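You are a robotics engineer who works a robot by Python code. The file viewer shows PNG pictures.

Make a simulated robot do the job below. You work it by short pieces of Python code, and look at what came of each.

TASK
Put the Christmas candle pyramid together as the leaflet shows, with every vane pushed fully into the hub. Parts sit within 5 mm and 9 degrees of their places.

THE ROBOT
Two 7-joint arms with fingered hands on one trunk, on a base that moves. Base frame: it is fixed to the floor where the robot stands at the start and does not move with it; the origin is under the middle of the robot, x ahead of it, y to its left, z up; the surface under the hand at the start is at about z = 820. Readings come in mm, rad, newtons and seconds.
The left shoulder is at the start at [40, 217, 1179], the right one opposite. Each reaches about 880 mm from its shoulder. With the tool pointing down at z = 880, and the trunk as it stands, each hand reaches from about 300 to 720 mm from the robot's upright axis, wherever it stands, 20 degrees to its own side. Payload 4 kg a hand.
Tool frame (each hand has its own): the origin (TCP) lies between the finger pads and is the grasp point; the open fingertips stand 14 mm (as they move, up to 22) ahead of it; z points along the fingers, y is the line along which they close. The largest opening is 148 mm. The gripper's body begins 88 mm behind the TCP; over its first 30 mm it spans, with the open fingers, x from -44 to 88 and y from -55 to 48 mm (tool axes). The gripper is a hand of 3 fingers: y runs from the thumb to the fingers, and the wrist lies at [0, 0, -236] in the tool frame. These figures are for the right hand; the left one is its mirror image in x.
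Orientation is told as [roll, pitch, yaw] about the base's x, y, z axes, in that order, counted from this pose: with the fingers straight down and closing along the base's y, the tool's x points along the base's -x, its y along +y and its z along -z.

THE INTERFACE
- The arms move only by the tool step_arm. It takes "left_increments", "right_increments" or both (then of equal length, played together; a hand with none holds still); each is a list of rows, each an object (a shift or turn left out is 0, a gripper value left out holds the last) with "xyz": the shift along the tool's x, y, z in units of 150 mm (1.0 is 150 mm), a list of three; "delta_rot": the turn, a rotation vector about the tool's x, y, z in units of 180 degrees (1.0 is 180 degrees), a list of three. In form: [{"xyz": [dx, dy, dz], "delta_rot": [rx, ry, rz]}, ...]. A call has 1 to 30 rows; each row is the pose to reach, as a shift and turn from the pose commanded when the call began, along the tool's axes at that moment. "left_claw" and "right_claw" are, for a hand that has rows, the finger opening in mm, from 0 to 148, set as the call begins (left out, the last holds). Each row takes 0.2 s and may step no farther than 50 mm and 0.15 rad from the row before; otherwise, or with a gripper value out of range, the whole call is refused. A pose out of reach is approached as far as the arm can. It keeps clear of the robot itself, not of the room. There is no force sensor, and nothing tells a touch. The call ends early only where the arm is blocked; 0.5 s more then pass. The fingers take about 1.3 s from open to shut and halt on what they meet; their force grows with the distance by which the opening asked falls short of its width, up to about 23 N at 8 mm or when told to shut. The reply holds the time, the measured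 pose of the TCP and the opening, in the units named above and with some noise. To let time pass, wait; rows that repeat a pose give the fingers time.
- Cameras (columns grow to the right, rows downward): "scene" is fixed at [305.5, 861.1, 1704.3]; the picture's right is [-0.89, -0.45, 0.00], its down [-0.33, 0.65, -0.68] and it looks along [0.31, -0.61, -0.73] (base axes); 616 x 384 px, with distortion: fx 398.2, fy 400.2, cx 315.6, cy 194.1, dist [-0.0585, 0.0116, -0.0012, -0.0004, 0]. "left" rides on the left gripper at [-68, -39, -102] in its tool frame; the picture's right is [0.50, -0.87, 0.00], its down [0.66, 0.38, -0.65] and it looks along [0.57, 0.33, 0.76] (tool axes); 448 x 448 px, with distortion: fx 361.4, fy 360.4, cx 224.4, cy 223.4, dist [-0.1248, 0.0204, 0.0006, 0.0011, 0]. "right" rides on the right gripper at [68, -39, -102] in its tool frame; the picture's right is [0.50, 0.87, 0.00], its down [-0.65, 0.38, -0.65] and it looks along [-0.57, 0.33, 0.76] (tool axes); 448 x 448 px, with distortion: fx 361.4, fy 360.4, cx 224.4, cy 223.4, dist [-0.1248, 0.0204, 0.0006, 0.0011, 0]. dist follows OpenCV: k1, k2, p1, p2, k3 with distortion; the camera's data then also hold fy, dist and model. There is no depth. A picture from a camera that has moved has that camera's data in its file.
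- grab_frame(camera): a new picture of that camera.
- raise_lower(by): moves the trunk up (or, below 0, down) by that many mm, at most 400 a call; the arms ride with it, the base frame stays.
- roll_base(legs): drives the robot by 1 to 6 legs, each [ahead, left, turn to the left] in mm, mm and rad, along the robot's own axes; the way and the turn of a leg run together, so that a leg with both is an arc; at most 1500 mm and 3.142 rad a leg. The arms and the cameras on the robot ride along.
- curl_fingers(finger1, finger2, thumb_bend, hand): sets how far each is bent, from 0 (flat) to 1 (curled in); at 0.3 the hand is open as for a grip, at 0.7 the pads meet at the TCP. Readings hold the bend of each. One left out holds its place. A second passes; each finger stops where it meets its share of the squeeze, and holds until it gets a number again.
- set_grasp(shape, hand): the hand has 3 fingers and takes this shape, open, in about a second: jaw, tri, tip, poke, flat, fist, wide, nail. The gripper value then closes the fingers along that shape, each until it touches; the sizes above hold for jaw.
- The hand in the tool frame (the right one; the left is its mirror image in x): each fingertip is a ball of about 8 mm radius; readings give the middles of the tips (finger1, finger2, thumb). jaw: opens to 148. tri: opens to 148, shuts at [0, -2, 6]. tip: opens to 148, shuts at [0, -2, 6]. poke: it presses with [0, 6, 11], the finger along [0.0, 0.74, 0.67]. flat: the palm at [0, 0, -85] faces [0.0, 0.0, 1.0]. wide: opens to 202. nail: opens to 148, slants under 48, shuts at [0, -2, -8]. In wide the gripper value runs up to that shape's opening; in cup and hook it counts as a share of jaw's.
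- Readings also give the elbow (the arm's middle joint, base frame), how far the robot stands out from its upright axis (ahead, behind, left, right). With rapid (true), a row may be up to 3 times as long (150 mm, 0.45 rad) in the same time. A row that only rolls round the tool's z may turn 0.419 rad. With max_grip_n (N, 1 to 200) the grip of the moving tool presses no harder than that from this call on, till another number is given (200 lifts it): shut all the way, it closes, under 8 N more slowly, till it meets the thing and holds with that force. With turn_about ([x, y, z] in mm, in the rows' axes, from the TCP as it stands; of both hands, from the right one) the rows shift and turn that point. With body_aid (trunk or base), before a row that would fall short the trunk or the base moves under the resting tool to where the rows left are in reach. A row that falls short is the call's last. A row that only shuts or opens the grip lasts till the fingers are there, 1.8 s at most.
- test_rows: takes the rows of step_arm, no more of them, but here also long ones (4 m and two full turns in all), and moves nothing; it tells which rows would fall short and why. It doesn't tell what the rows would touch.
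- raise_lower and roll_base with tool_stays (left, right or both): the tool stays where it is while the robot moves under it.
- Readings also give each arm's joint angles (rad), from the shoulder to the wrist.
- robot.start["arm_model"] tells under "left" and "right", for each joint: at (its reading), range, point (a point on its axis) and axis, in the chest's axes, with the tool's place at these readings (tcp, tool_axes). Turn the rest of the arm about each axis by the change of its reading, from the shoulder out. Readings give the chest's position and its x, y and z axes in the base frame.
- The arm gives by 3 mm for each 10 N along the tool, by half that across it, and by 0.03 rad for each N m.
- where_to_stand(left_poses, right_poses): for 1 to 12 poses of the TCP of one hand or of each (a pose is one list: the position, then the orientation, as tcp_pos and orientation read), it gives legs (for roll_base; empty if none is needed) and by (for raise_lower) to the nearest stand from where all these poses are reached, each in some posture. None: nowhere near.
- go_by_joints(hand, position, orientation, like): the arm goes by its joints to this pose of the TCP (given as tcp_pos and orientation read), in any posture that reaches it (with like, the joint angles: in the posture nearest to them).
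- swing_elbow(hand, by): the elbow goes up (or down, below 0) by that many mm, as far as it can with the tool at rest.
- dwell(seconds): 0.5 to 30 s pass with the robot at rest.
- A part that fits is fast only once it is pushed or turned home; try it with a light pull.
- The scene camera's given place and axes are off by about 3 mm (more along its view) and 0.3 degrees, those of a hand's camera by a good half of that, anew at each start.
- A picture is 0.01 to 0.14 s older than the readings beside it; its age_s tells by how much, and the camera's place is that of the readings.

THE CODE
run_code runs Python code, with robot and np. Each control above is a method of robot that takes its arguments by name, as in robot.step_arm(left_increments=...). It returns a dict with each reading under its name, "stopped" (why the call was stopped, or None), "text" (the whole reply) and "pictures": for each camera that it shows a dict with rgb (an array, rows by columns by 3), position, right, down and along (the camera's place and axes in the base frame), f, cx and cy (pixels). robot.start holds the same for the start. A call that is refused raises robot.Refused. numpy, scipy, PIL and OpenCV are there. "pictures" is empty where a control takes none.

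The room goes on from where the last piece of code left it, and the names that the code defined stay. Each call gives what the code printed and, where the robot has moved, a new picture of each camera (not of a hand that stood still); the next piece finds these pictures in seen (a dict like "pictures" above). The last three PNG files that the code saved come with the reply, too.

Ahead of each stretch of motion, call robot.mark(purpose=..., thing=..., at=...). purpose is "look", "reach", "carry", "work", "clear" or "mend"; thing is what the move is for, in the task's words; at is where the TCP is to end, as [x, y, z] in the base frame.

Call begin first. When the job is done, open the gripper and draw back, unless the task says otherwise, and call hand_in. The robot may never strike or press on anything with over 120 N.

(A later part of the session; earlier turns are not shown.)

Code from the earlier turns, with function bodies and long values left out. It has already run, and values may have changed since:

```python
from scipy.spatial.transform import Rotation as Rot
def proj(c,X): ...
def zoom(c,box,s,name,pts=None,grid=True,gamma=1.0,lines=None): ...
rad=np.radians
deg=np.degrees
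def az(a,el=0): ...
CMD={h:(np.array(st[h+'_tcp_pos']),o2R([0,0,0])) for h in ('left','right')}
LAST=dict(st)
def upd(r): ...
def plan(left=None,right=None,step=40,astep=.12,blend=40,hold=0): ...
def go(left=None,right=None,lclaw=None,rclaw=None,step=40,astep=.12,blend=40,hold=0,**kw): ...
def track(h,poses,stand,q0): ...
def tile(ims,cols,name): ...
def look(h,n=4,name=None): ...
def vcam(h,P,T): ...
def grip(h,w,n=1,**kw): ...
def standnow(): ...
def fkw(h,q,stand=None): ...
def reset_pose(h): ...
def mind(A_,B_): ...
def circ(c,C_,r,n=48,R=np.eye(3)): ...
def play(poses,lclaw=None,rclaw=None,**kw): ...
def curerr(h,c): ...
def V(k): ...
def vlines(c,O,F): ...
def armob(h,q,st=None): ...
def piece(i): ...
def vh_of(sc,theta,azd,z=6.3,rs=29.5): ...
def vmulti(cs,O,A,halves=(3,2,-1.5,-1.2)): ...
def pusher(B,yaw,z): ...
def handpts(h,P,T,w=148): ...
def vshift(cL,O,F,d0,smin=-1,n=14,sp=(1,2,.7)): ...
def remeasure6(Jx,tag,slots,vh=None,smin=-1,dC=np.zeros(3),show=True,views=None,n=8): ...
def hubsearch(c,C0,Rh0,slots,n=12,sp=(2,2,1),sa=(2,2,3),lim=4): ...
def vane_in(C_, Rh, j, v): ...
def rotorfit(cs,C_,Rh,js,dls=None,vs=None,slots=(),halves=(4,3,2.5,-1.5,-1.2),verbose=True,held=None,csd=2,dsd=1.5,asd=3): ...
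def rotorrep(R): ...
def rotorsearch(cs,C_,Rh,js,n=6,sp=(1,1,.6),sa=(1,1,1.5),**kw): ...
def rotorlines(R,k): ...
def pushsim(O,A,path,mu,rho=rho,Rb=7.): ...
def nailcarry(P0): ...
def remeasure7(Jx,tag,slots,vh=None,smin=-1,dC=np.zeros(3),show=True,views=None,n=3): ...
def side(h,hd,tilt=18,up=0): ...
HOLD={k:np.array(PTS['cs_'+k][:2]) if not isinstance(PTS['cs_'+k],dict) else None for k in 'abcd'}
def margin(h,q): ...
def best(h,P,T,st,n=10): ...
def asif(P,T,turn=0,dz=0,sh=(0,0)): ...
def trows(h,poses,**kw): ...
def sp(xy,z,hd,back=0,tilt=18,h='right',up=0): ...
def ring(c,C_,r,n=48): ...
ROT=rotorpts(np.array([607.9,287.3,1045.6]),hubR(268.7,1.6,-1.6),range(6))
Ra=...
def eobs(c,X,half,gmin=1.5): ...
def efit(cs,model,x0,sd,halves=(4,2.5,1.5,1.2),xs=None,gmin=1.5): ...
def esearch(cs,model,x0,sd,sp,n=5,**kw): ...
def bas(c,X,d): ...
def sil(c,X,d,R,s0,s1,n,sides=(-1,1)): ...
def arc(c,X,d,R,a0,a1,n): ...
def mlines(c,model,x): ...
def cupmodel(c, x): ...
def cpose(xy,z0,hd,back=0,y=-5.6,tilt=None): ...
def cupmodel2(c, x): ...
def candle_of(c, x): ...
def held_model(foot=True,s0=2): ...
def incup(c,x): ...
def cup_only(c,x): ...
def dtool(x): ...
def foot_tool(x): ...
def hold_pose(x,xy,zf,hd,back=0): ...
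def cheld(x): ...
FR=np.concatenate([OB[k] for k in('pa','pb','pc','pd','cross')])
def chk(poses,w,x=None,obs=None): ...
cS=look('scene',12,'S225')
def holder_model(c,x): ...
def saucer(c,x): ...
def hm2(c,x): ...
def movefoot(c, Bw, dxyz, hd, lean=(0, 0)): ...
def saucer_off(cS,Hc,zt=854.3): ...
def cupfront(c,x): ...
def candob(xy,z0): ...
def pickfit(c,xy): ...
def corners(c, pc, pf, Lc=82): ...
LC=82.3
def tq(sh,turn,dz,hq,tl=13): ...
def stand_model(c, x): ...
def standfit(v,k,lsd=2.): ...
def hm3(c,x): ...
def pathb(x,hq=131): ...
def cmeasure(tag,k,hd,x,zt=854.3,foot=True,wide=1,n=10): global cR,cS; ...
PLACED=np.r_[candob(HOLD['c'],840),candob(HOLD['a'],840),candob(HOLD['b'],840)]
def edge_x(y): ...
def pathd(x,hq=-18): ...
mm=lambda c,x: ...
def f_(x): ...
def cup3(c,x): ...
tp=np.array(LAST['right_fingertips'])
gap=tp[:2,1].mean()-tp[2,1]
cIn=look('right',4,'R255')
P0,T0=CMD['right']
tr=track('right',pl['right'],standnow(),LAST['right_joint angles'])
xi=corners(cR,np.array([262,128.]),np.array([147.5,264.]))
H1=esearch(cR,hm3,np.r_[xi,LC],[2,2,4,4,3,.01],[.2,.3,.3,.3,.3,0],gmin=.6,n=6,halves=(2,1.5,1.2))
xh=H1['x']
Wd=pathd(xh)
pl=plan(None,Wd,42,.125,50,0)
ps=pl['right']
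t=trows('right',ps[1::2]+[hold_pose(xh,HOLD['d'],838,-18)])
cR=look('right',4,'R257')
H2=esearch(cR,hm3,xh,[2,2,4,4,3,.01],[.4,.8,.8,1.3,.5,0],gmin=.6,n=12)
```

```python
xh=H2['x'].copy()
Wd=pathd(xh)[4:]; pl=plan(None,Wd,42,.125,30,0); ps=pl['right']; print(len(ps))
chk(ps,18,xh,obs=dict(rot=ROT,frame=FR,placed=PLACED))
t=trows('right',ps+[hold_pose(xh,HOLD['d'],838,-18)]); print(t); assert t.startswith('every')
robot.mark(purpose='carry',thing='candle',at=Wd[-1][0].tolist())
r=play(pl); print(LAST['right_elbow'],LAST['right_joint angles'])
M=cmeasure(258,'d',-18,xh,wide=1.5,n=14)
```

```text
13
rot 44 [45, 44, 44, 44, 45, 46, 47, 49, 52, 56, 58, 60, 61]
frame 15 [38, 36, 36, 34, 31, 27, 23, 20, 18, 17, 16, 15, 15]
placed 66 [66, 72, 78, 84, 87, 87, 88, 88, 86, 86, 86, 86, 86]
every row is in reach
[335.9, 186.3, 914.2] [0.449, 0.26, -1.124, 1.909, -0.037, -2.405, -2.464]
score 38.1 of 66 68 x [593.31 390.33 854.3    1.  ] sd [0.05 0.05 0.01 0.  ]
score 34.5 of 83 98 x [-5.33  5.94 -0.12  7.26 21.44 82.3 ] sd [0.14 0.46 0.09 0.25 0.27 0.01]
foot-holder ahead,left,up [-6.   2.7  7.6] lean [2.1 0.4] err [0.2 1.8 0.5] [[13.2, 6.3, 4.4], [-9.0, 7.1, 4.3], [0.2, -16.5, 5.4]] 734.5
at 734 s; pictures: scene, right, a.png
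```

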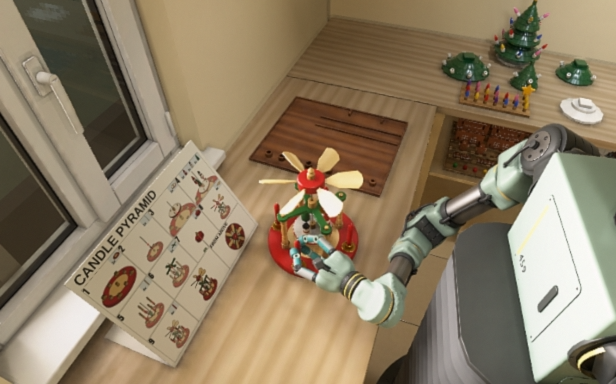

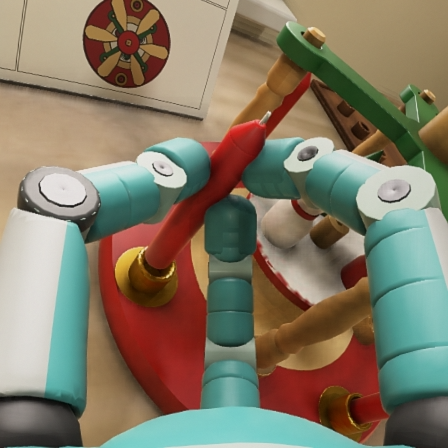

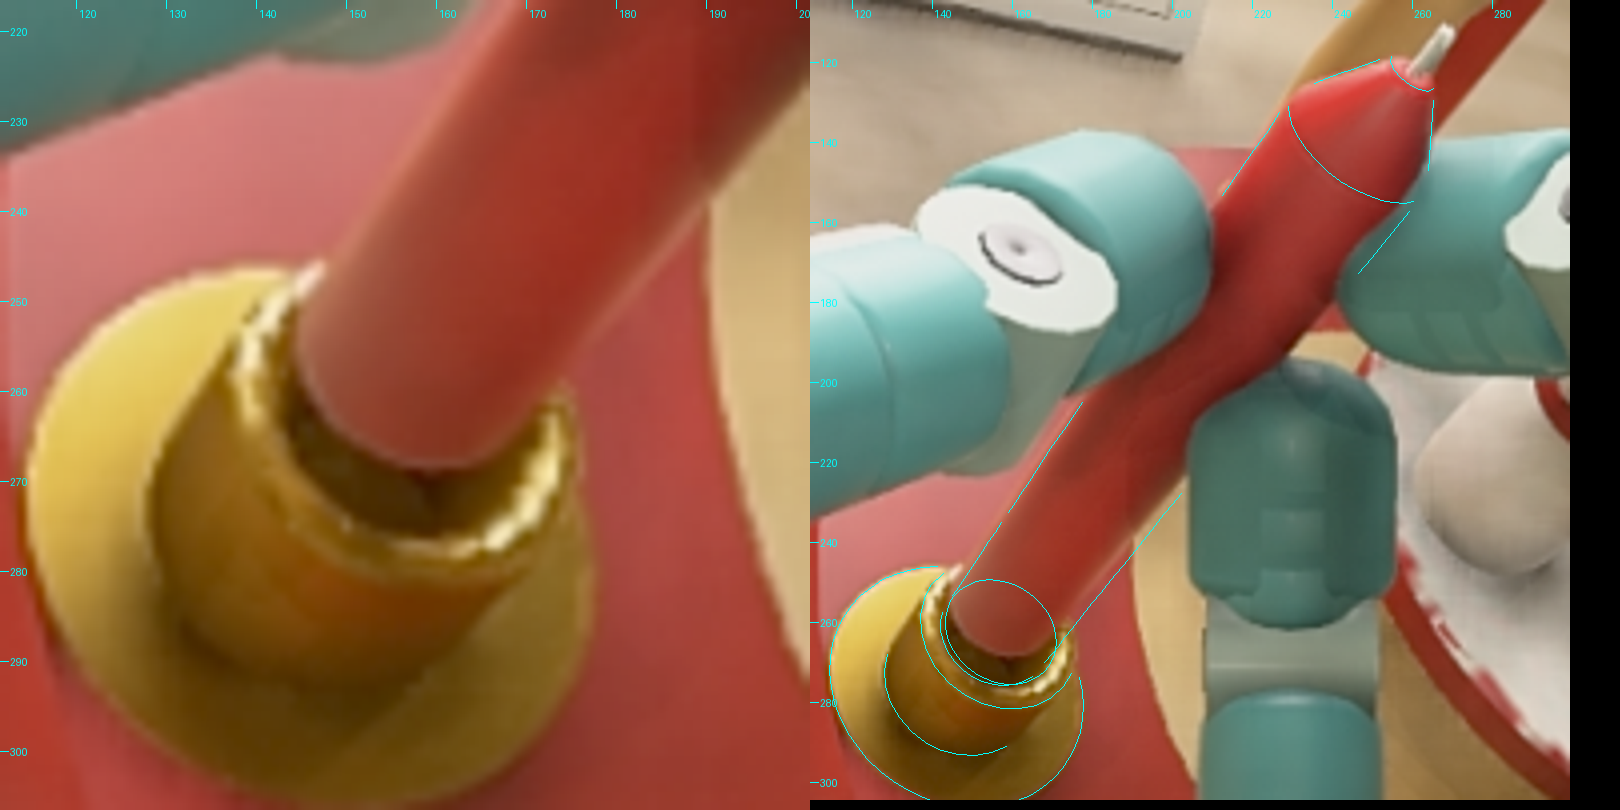

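```python
def refit(M,x0,show=True):
    c=M['c']; hd=M['hd']; h0=esearch(c,hm3,x0,[1,1.2,2,2,1.5,.01],[.15,.3,.2,.25,.3,0],gmin=.6,n=8,halves=(1.8,1.5,1.2))
    B,d=candle_of(c,h0['x']); e=B-M['Hc']; M.update(x=h0['x'],B=B,d=d,rel=np.array([e@az(hd),e@az(hd+90),e[2]]),lean=deg(np.array([d@az(hd),d@az(hd+90)]))); print(M['rel'].round(1),M['lean'].round(1))
    if show: tile([zoom(c,(110,105,300,305),5,None,gamma=.7,lines=mlines(c,hm3,h0['x']))],1,'a.png')
refit(M,xh+[0,.5,0,-.3,0,0])
for z in(7,8.5,10):
    g=efit(M['c'],hm3,np.r_[M['x'][0]+(z-M['x'][1])*.31,z,M['x'][2:4],M['x'][4]-(z-M['x'][1])*.43,LC],[2,.01,3,3,3,.01],gmin=.6,halves=(1.8,1.5,1.2)); B,d=candle_of(M['c'],g['x']); e=B-M['Hc']; print(z,round(g['score'],1),g['x'].round(1),np.round([e@az(-18),e@az(72),e[2]],1))
```

```text
score 26.4 of 83 98 x [-4.08 10.53  0.03  8.49 19.45 82.3 ] sd [0.15 0.46 0.09 0.23 0.28 0.01]
[-0.2  1.6  4.8] [0.9 0.3]
7 26.9 [-5.   7.   0.2  6.9 20.9 82.3] [-5.3  2.7  6.9]
8.5 19.8 [-4.7  8.5 -0.3  9.3 20.9 82.3] [-1.3  1.8  6.6]
10 23.3 [-4.3 10.  -0.2  8.6 19.9 82.3] [-0.6  1.5  5.3]
at 734 s; pictures: a.png
```

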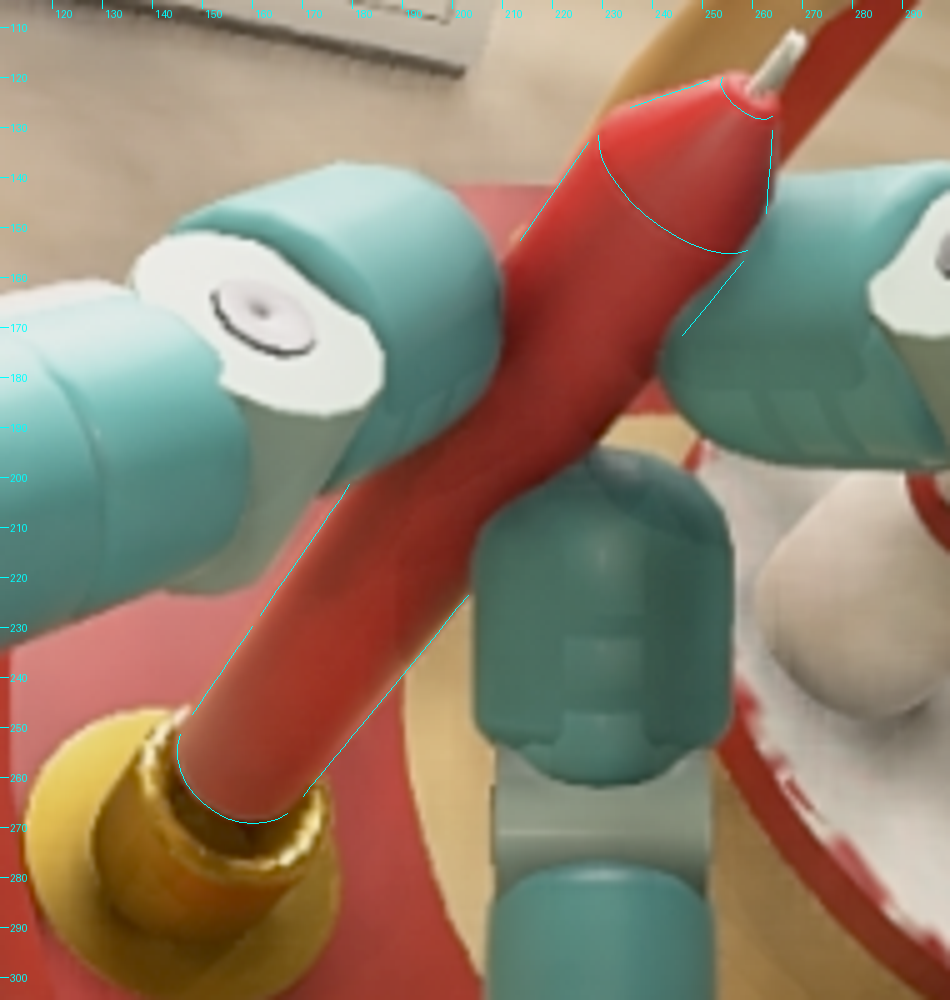

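```python
P1,T1=movefoot(M['c'],M['B'],(.2,0,-2.4),-18)
robot.mark(purpose='carry',thing='candle',at=P1.tolist())
go(right=[(P1,T1,2.5)])
xp=M['x'].copy(); M=cmeasure(259,'d',-18,xp,wide=.3,n=2); import shutil; shutil.copy('a.png','b.png'); refit(M,xp)
```

```text
score 39.5 of 68 68 x [592.02 389.81 854.3    1.  ] sd [0.06 0.04 0.01 0.  ]
score 26.4 of 85 98 x [-4.05 10.9   0.08  8.18 19.37 82.3 ] sd [0.15 0.46 0.09 0.24 0.28 0.01]
foot-holder ahead,left,up [-0.7  1.1  2.3] lean [1.2 0.1] err [-1.6  0.9  0.6] [[13.2, 6.3, 4.4], [-9.0, 7.1, 4.3], [0.2, -16.5, 5.4]] 735.0
score 28.1 of 83 98 x [-4.1  10.65  0.15  8.38 19.42 82.3 ] sd [0.16 0.48 0.09 0.24 0.3  0.01]
[-0.7  1.3  2.4] [1.  0.1]
at 735 s; pictures: scene, b.png, a.png
```

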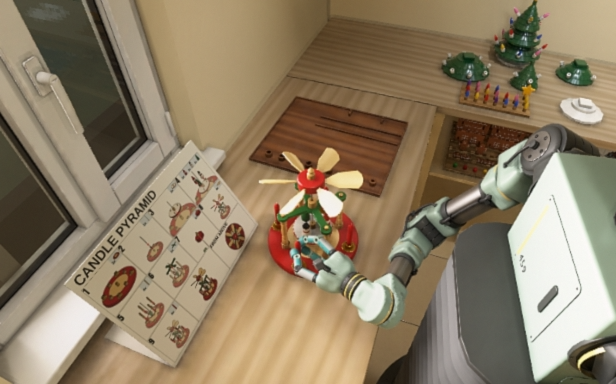

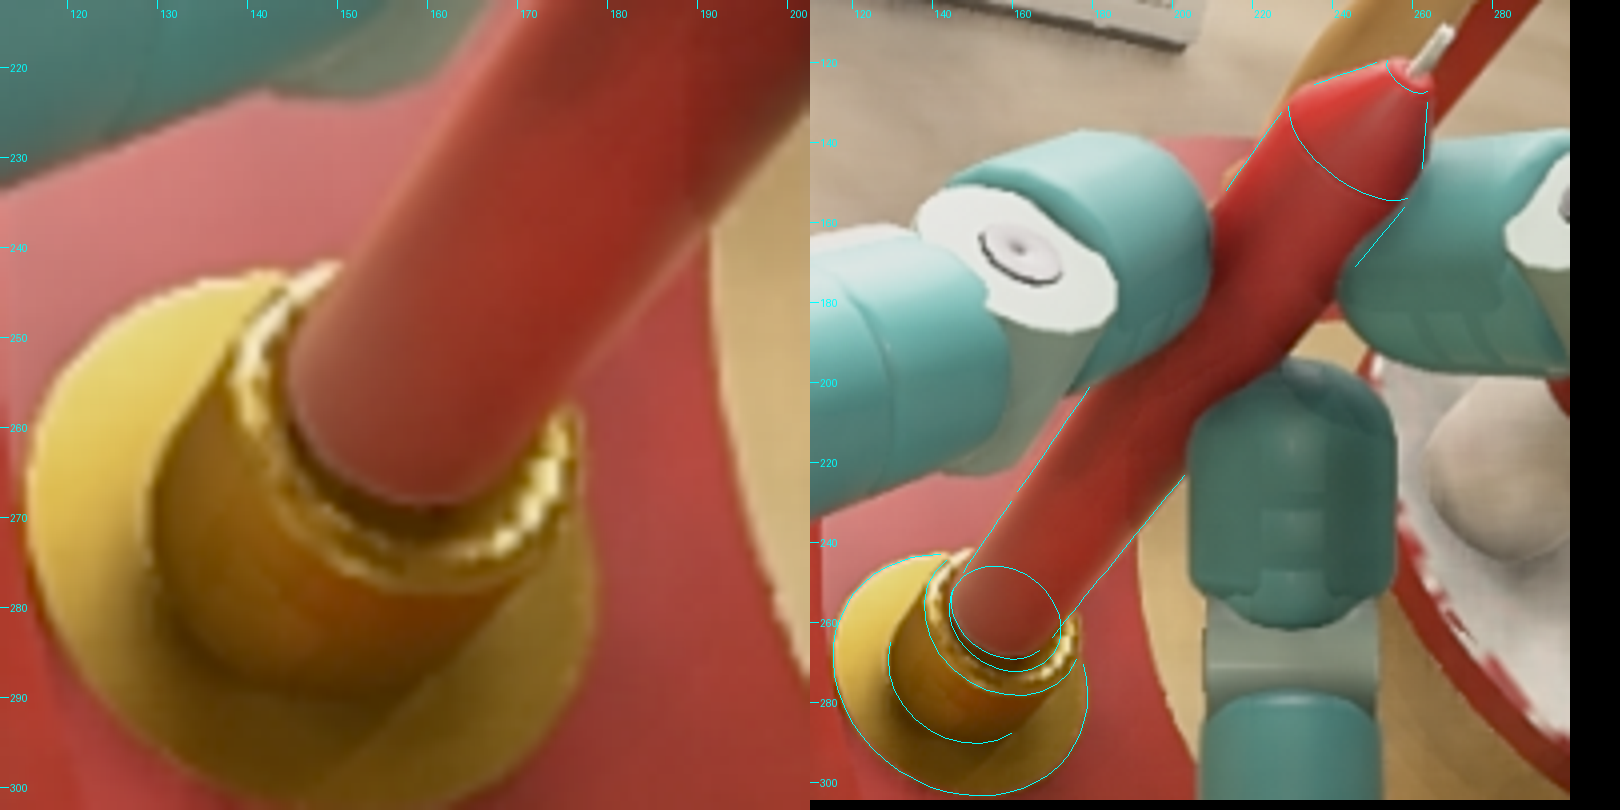

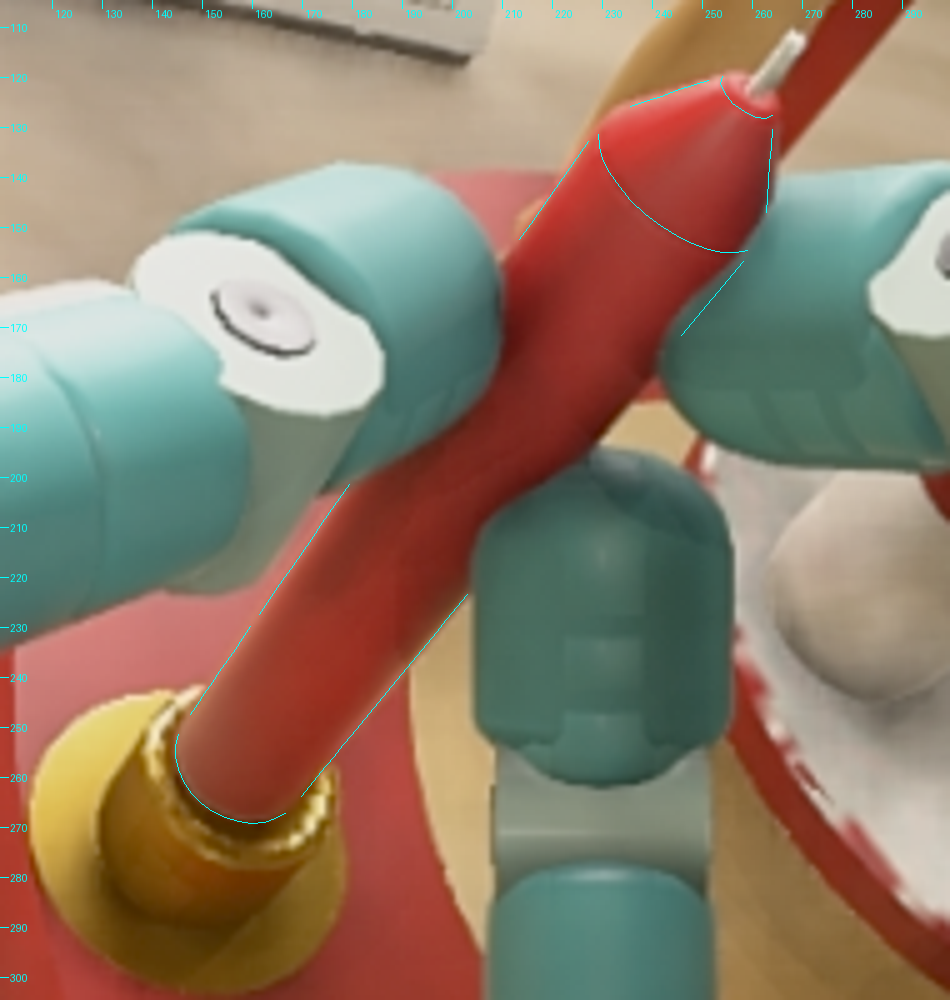

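```python
rows=[movefoot(M['c'],M['B'],dv,-18) for dv in((.9,-1.1,-.2),(.9,-1.1,-1.4),(.9,-1.1,-3.6),(.9,-1.1,-6.1),(.9,-1.1,-8.6))]
robot.mark(purpose='carry',thing='candle',at=rows[-1][0].tolist())
play({'right':rows})
M=cmeasure(260,'d',-18,M['x']-[.2,.7,0,0,-.3,0],foot=False,wide=.6); print(LAST['right_elbow'])
```

```text
score 36.4 of 66 68 x [591.15 391.93 854.3    1.  ] sd [0.05 0.05 0.01 0.  ]
score 24.0 of 57 65 x [-4.07 10.6  -1.56 11.63 20.73 82.3 ] sd [0.13 0.41 0.2  0.64 0.26 0.01]
foot-holder ahead,left,up [ 4.1 -1.5 -5. ] lean [-2.2  1.7] err [-1.7  2.2  0.1] [[13.2, 6.3, 4.4], [-9.0, 7.1, 4.3], [0.2, -16.5, 5.4]] 736.4
[338.6, 183.0, 912.8]
at 736 s; pictures: scene, right, a.png
```

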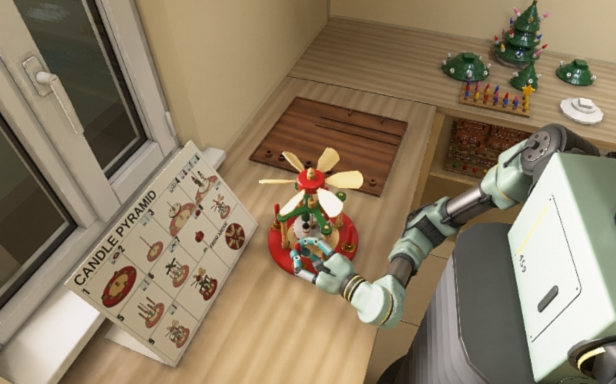

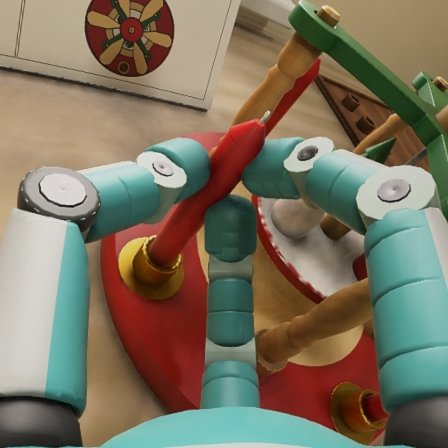

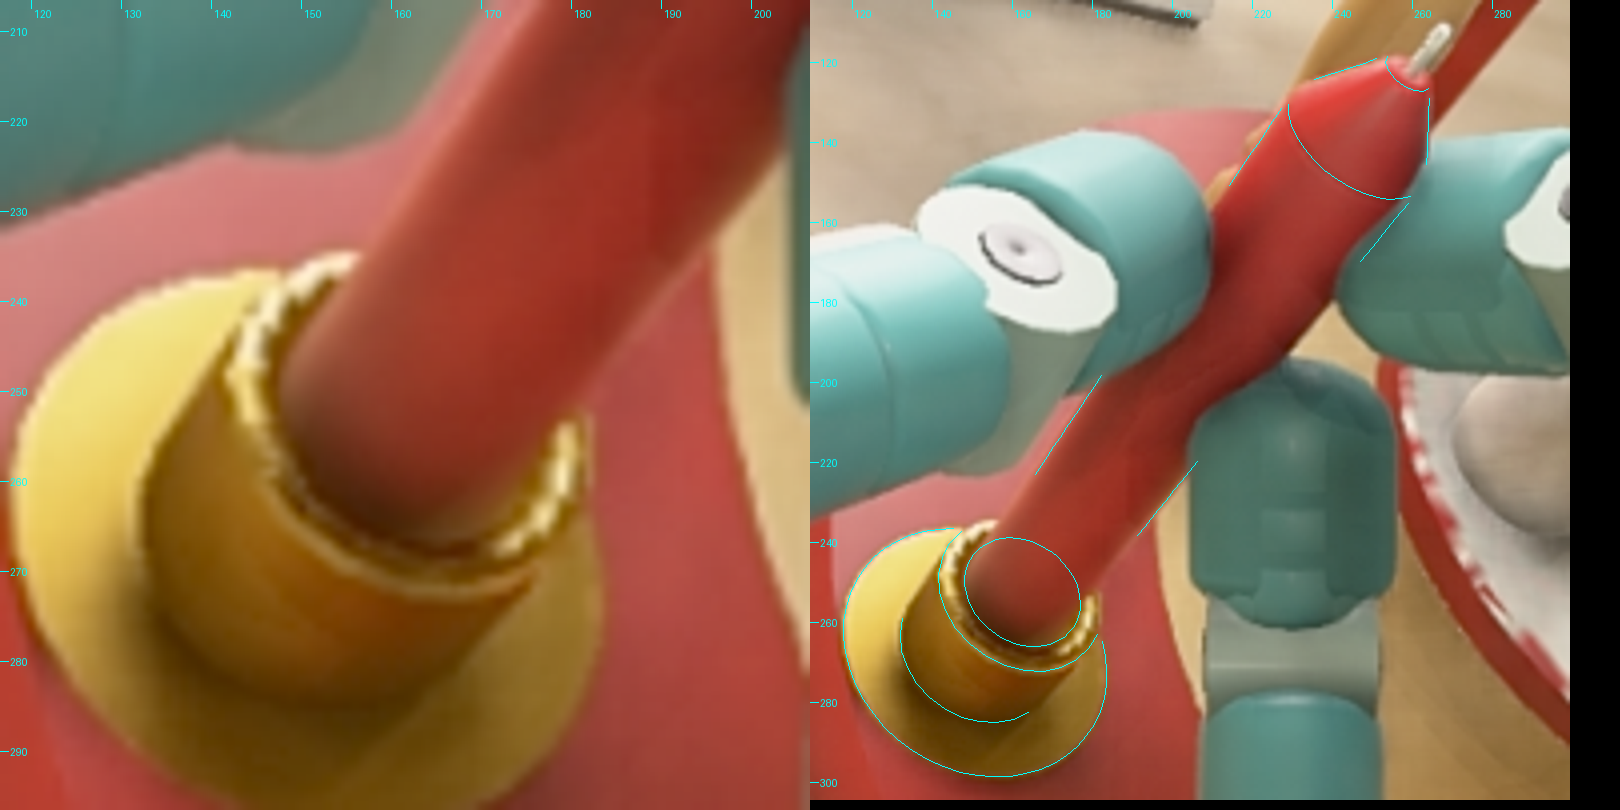

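```python
P0,T0=CMD['right']; P2=P0+[0,0,-9.3]; cA=cR
robot.mark(purpose='carry',thing='candle',at=P2.tolist())
go(right=[(P2,T0,2.6)])
cR=look('right',5,'R261'); print(curerr('right',cR).round(1),LAST['right_elbow'])
B,d=candle_of(cR,np.r_[-4.3,10,0,8.4,19.8,LC]); print('foot',B.round(1))
tile([zoom(cA,(110,100,290,305),4,None,gamma=.7),zoom(cR,(110,100,290,305),4,None,gamma=.7)],2,'a.png')
PLACED=np.r_[PLACED,candob(HOLD['d'],840)]
P0,T0=CMD['right']
W=[(P0-az(-18)*28+[0,0,6],T0,10),(P0-az(-18)*48+[0,12,40],side('right',-12,14),25),(np.array([500,440,1040.]),side('right',5,28),35),(np.array([450,400,1150.]),side('right',5,45),35)]
pl=plan(None,W,40,.12,20,0); chk(pl['right'],44,obs=dict(rot=ROT,frame=FR,placed=PLACED)); print(trows('right',pl['right']))
tr=track('right',pl['right'],standnow(),LAST['right_joint angles']); print([tuple(fkw('right',t[0])[2].round(0).astype(int).tolist()) for t in tr[::3]],[round(mind(armob('right',t[0]),ROT)) for t in tr])
cv=vcam('right',*W[-1][:2]); print(proj(cv,np.array([[606,290,1046],[606,290,840]]+[[606+120*np.cos(rad(a)),290+120*np.sin(rad(a)),1050] for a in(30,90,150,210,270,330)])).round(0))
```

```text
[-0.3  1.7  0.4] [329.2, 180.0, 912.9]
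foot [593.7 390.9 839.2]
rot 33 [73, 71, 69, 62, 48, 35, 33, 46, 58, 56, 67, 86, 94]
frame 10 [10, 12, 14, 18, 32, 50, 59, 79, 100, 121, 148, 174, 184]
placed 5 [5, 7, 13, 21, 37, 54, 75, 102, 131, 161, 186, 208, 217]
right hand would fall short: row 9, 10, 11, 12, 13 (row 9: joint 4, 6, 7 at its end (1 is at the shoulder); short by 11.0 mm and 0.035 rad; the last pose is in reach with the trunk moved by -100.0 mm; with body_aid the robot looks for a place from which the rows are in reach)
[(330, 184, 913), (316, 193, 905), (314, 223, 905), (294, 304, 911), (283, 332, 916)] [147, 153, 160, 163, 160, 156, 154, 157, 159, 160, 162, 167, 169]
[[373. 104.]
 [261. 150.]
 [363. -32.]
 [258.  10.]
 [268. 175.]
 [385. 250.]
 [462. 177.]
 [452.  53.]]
at 738 s; pictures: scene, right, a.png
```

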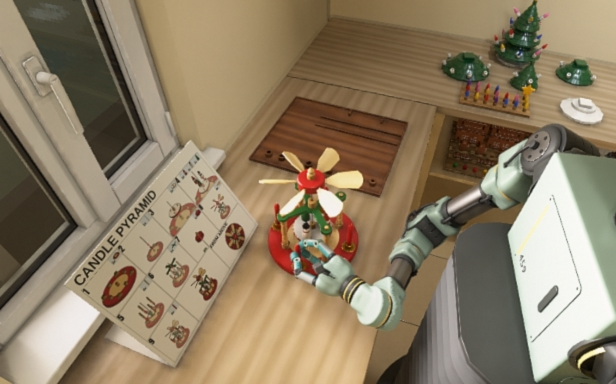

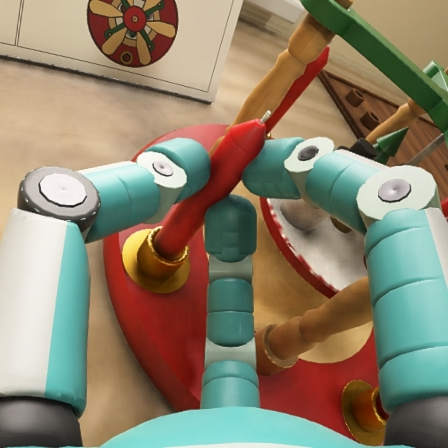

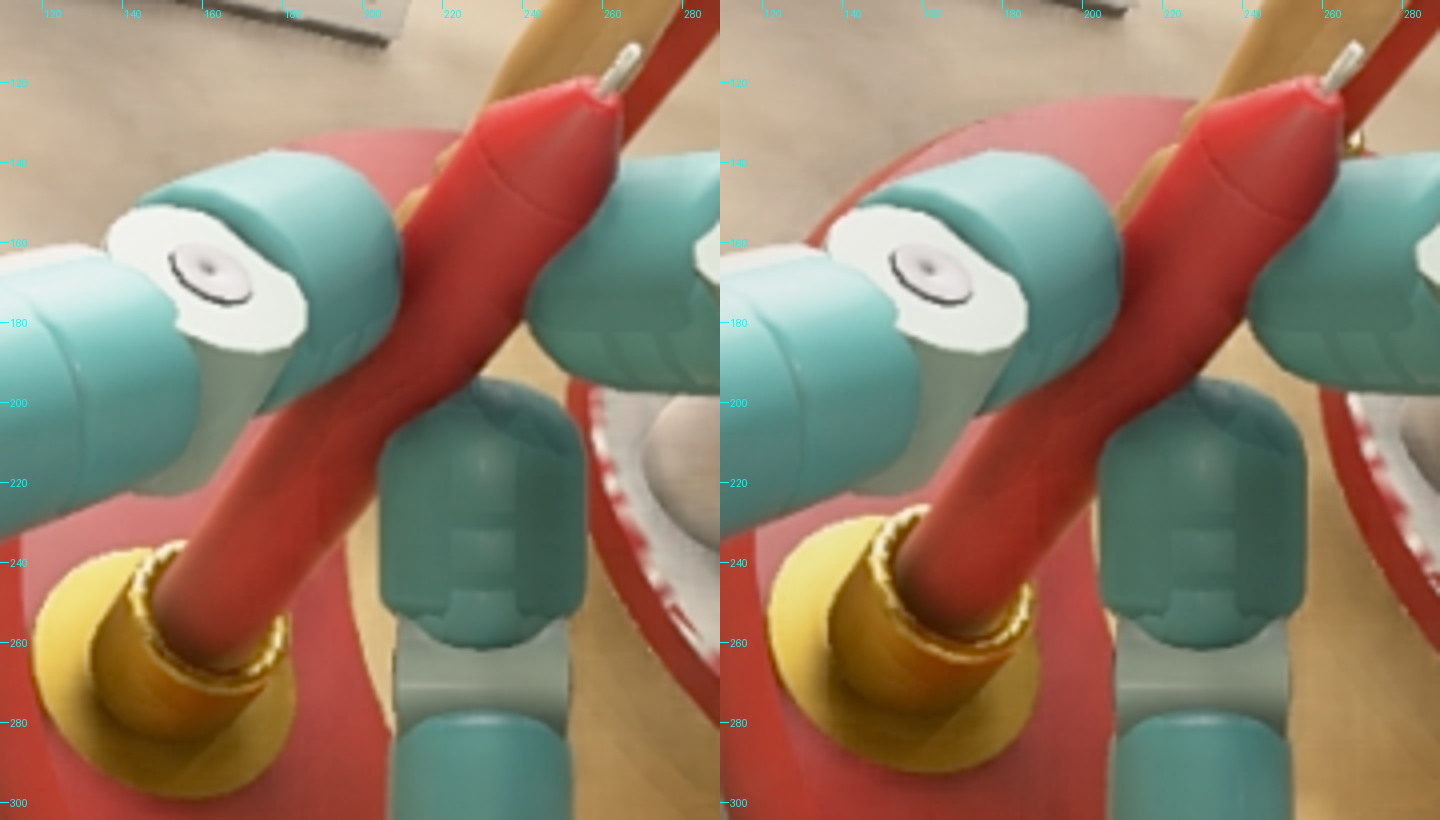

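```python
W=[(P0-az(-18)*26+[0,2,6],T0,10),(P0-az(-18)*42+[0,10,24],T0,16)]
pl=plan(None,W,40,.12,10,0); chk(pl['right'],44,obs=dict(rot=ROT,frame=FR,placed=PLACED)); t=trows('right',pl['right']); print(t); assert t.startswith('every')
Pe=W[-1][0]; dv=Rot.from_euler('z',LAST['robot x, y, heading'][2]).as_matrix()@[-130,60,0]
chk([(Pe+dv*s,T0) for s in np.linspace(0,1,6)],44,obs=dict(rot=ROT,frame=FR,placed=PLACED))
robot.mark(purpose='clear',thing='candle',at=(Pe+dv).tolist())
grip('right',44,max_grip_n=15)
r=play(pl); cX=look('right',5,'R262')
if not r.get('stopped'):
    r=upd(robot.roll_base(legs=[[-130,60,0]]))
    for h in('left','right'): reset_pose(h)
print({k:LAST[k] for k in('stopped','time','right_tcp_pos','left_tcp_pos','right_elbow','robot x, y, heading')})
cR=look('right',6,'R263'); cS=look('scene',20,'S263')
tile([standfit('R262','d'),zoom(cS,(240,130,390,290),5,None)],2,'a.png')
```

```text
rot 61 [73, 71, 69, 66, 62, 61]
frame 10 [10, 12, 15, 19, 27, 30]
placed 5 [5, 6, 11, 19, 29, 33]
every row is in reach
rot 61 [61, 72, 84, 99, 119, 142]
frame 30 [30, 42, 60, 83, 108, 134]
placed 33 [33, 60, 88, 116, 132, 151]
right width 42.7 [[24.7, 13.7, 4.9], [-24.8, 14.5, 5.0], [0.3, -29.9, 6.2]] [0.59, 0.59, 0.59] t 739.0
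Traceback (most recent call last):
  File "code442", line 10, in <module>
    for h in('left','right'): reset_pose(h)
                              ~~~~~~~~~~^^^
  File "code37", line 5, in reset_pose
    SAMP[h]=[]; CMD[h]=meas(h); note_pose(h)
                                ~~~~~~~~~^^^
  File "code33", line 20, in note_pose
    addsample(h,P,T); addsample(h,*meas(h)); refit(h)
                                             ~~~~~^^^
TypeError: refit() missing 1 required positional argument: 'x0'
at 743 s; pictures: scene, right, left
```

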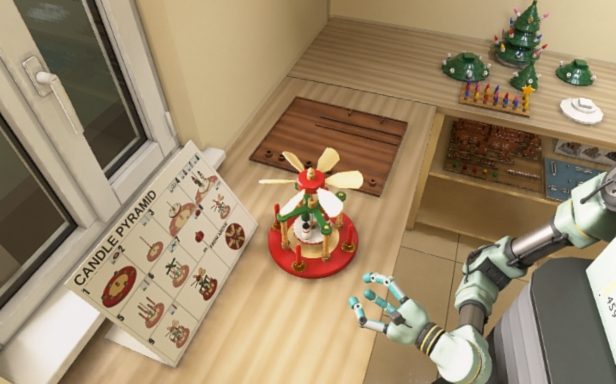

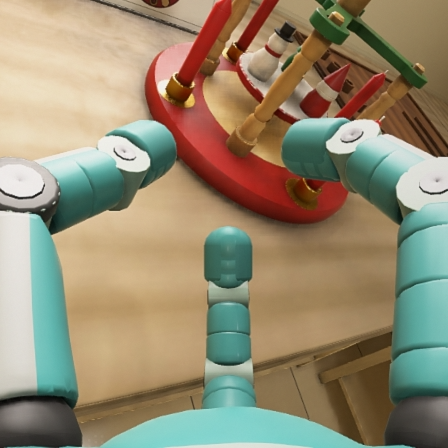

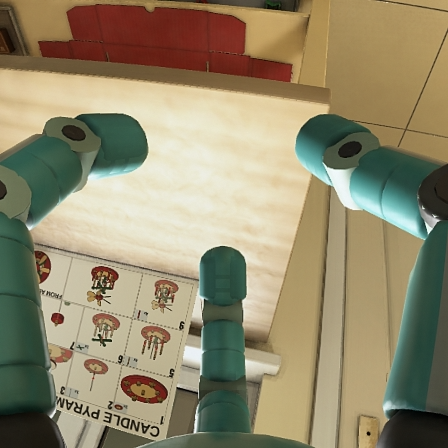

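```python
import ast
crefit=refit
for i in range(0,60):
    t=piece(i)
    if 'def refit(' in t:
        for n in ast.parse(t).body:
            if isinstance(n,ast.FunctionDef) and n.name=='refit': exec(ast.get_source_segment(t,n),globals()); print('from',i)
for h in('left','right'): reset_pose(h)
print({k:LAST[k] for k in('stopped','time','right_tcp_pos','left_tcp_pos','right_elbow','robot x, y, heading')})
cR=look('right',8,'R263'); cS=look('scene',24,'S263')
L=[]
for k in 'abcd':
    X=np.r_[HOLD[k],840.]; L+=[proj(cS,np.array([X+[0,0,14],X+[0,0,90.2]])),circ(cS,X+[0,0,82.3],6.9)]
tile([zoom(cS,(245,135,380,285),6,None),zoom(cS,(245,135,380,285),6,None,lines=L)],2,'a.png')
L=[]
for k in 'abcd':
    X=np.r_[HOLD[k],840.]; L+=[proj(cR,np.array([X+[0,0,14],X+[0,0,90.2]])),circ(cR,X+[0,0,82.3],6.9),circ(cR,X+[0,0,14.3],10.6)]
tile([zoom(cR,(135,0,448,235),3,None,lines=L),standfit('R262','d',.7)],2,'b.png')
```

```text
from 33
{'stopped': None, 'time': 742.9, 'right_tcp_pos': [404.5, 433.4, 926.4], 'left_tcp_pos': [216.0, 768.6, 1069.2], 'right_elbow': [167.2, 229.1, 899.0], 'robot x, y, heading': [-90.4, 412.9, 0.305]}
score 36.4 of 66 68 x [591.48 390.76 854.3    1.  ] sd [0.07 0.06 0.01 0.  ]
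score 56.3 of 131 134 x [591.53 390.71  -1.02   0.61 922.67   0.43  -0.25] sd [0.06 0.06 0.43 0.3  0.44 0.37 0.31]
at 743 s; pictures: a.png, b.png
```

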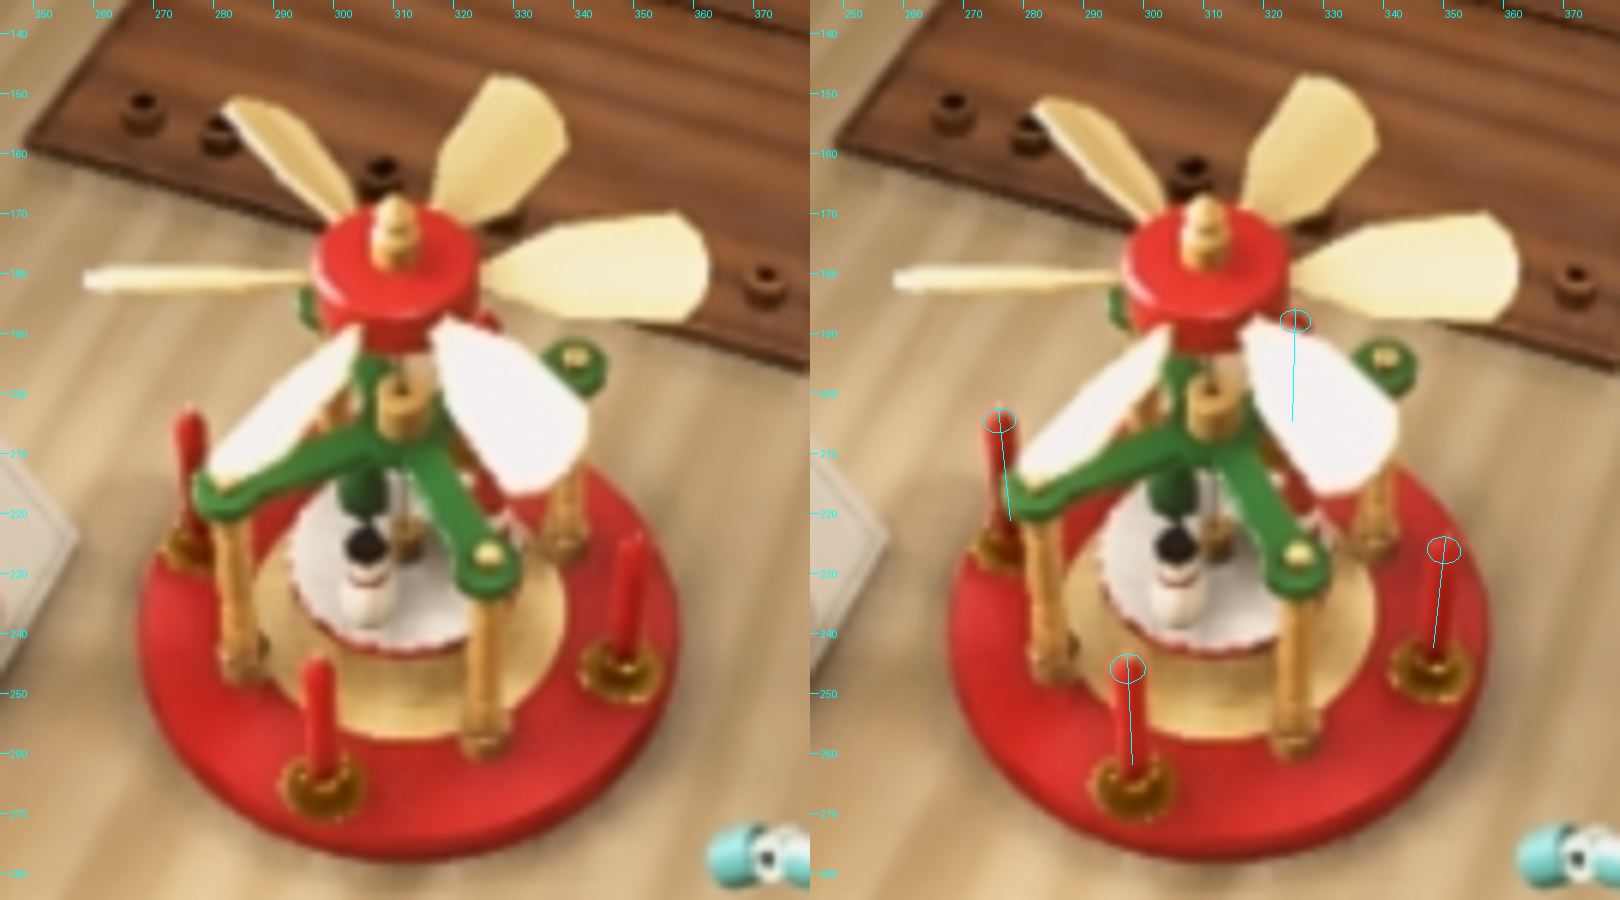

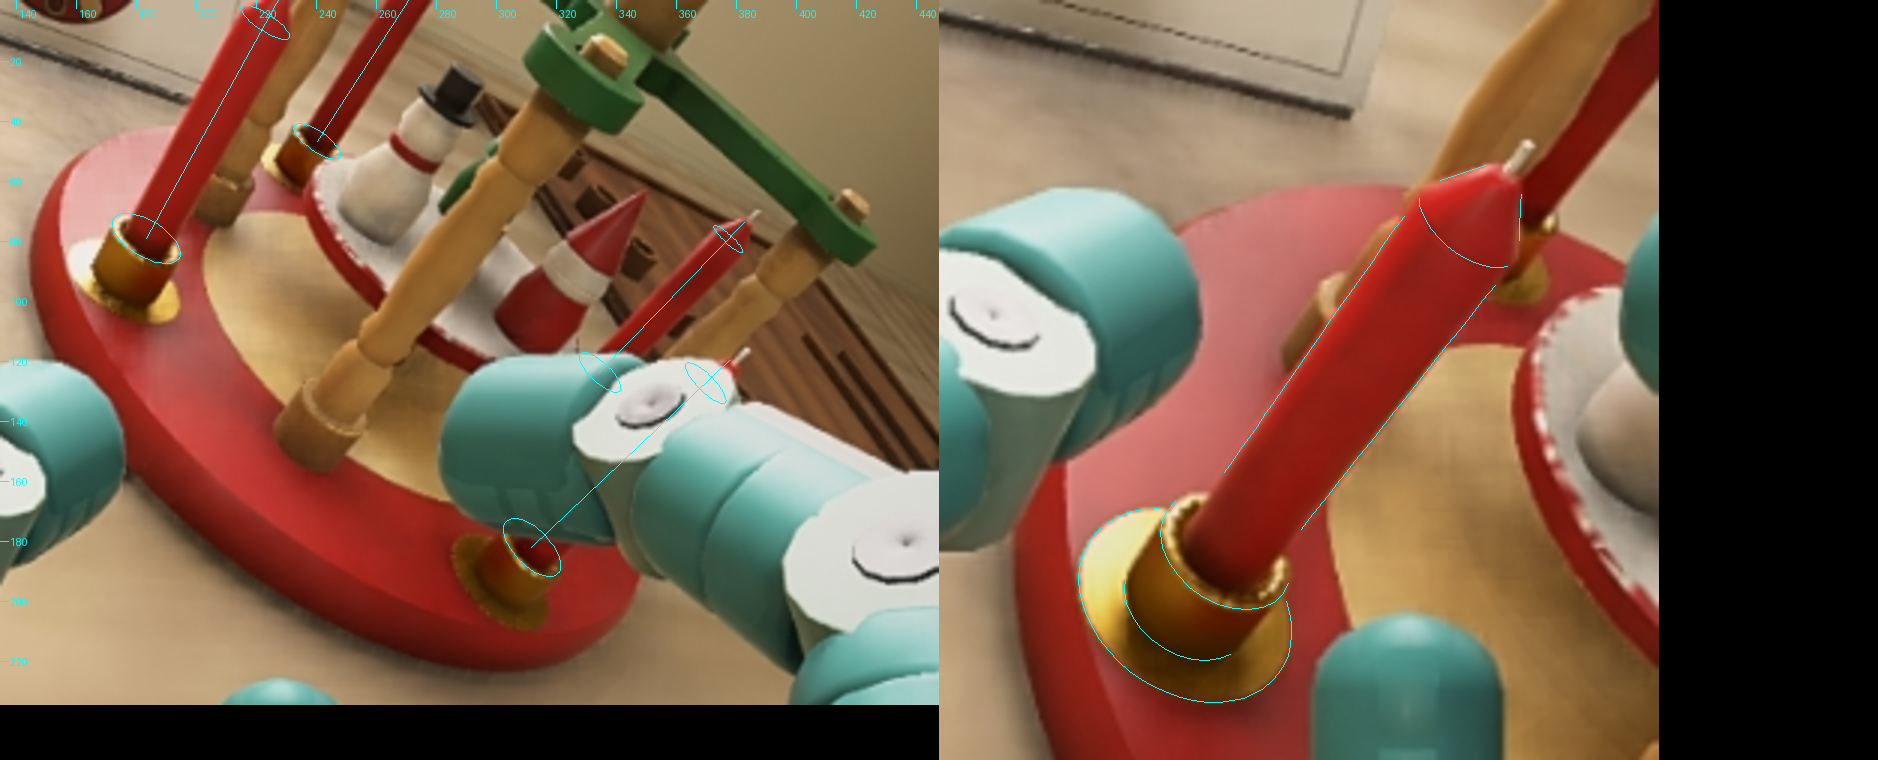

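```python
v0={j:np.array([18.3,0,0,.5,-2.7,0]) for j in range(6)}
for v in('S227','S263'):
    Rs=rotorsearch([V(v)],np.array([607.5,289.5,1045.6]),Ra['Rh'],list(range(6)),n=6,vs=v0,sp=(1.2,1.2,.6),sa=(.6,.6,.5),csd=2)
a_,b_=V('S227')['rgb'].astype(float),V('S263')['rgb'].astype(float); bx=(250,140,370,230)
b_=b_*a_[140:230,250:370].mean((0,1))/b_[140:230,250:370].mean((0,1))
c,L=rotorlines(Rs,0); Ln=sum([vlines(c,*vane_in(Rs['C'],Rs['Rh'],j,v0[j])) for j in range(6)],[])
tile([zoom(V('S227'),bx,7,None),zoom(V('S263'),bx,7,None),zoom(np.clip(128+(b_-a_)*1.5,0,255).astype(np.uint8),bx,7,None),zoom(V('S263'),bx,7,None,lines=Ln)],2,'a.png')
```

```text
score 382.4 hub [ 608.3  289.8 1045.9] az 269.5 tilt [ 1.  -1.8] dl [] [(0, None, 59), (0, 0, 91), (0, 1, 89), (0, 2, 88), (0, 3, 32), (0, 5, 96)]
  slot 0 [20.5 -0.1 -0.  -1.9 -3.7 -0.9] depth sd 0.8
  slot 1 [20.   0.  -0.2 -2.5 -2.1  0.4] depth sd 1.01
  slot 2 [18.  -0.1  0.7  4.1 -2.1 -0.1] depth sd 0.9
  slot 3 [17.1  0.1 -0.2 -1.6 -1.2  0.2] depth sd 0.92
  slot 4 [18.   0.   0.   0.  -2.8 -0. ] depth sd 1.5
  slot 5 [19.1 -0.1 -0.  -1.6 -2.6 -0.3] depth sd 0.4
score 371.3 hub [ 609.6  289.5 1044. ] az 269.2 tilt [ 1.  -1.9] dl [] [(0, None, 61), (0, 0, 93), (0, 1, 89), (0, 2, 84), (0, 3, 31), (0, 4, 4), (0, 5, 96)]
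  slot 0 [20.  -0.1 -0.  -1.7 -3.7 -0.7] depth sd 0.78
  slot 1 [19.8  0.1 -0.3 -2.8 -2.2  0.3] depth sd 0.99
  slot 2 [17.7 -0.1  0.6  4.9 -2.4 -0. ] depth sd 1.23
  slot 3 [16.7  0.1 -0.3 -3.  -1.3  0.2] depth sd 0.91
  slot 4 [18.7 -0.1  0.   0.5 -3.1 -0.5] depth sd 1.15
  slot 5 [18.9 -0.2 -0.1 -2.3 -2.6 -0. ] depth sd 0.4
at 743 s; pictures: a.png
```

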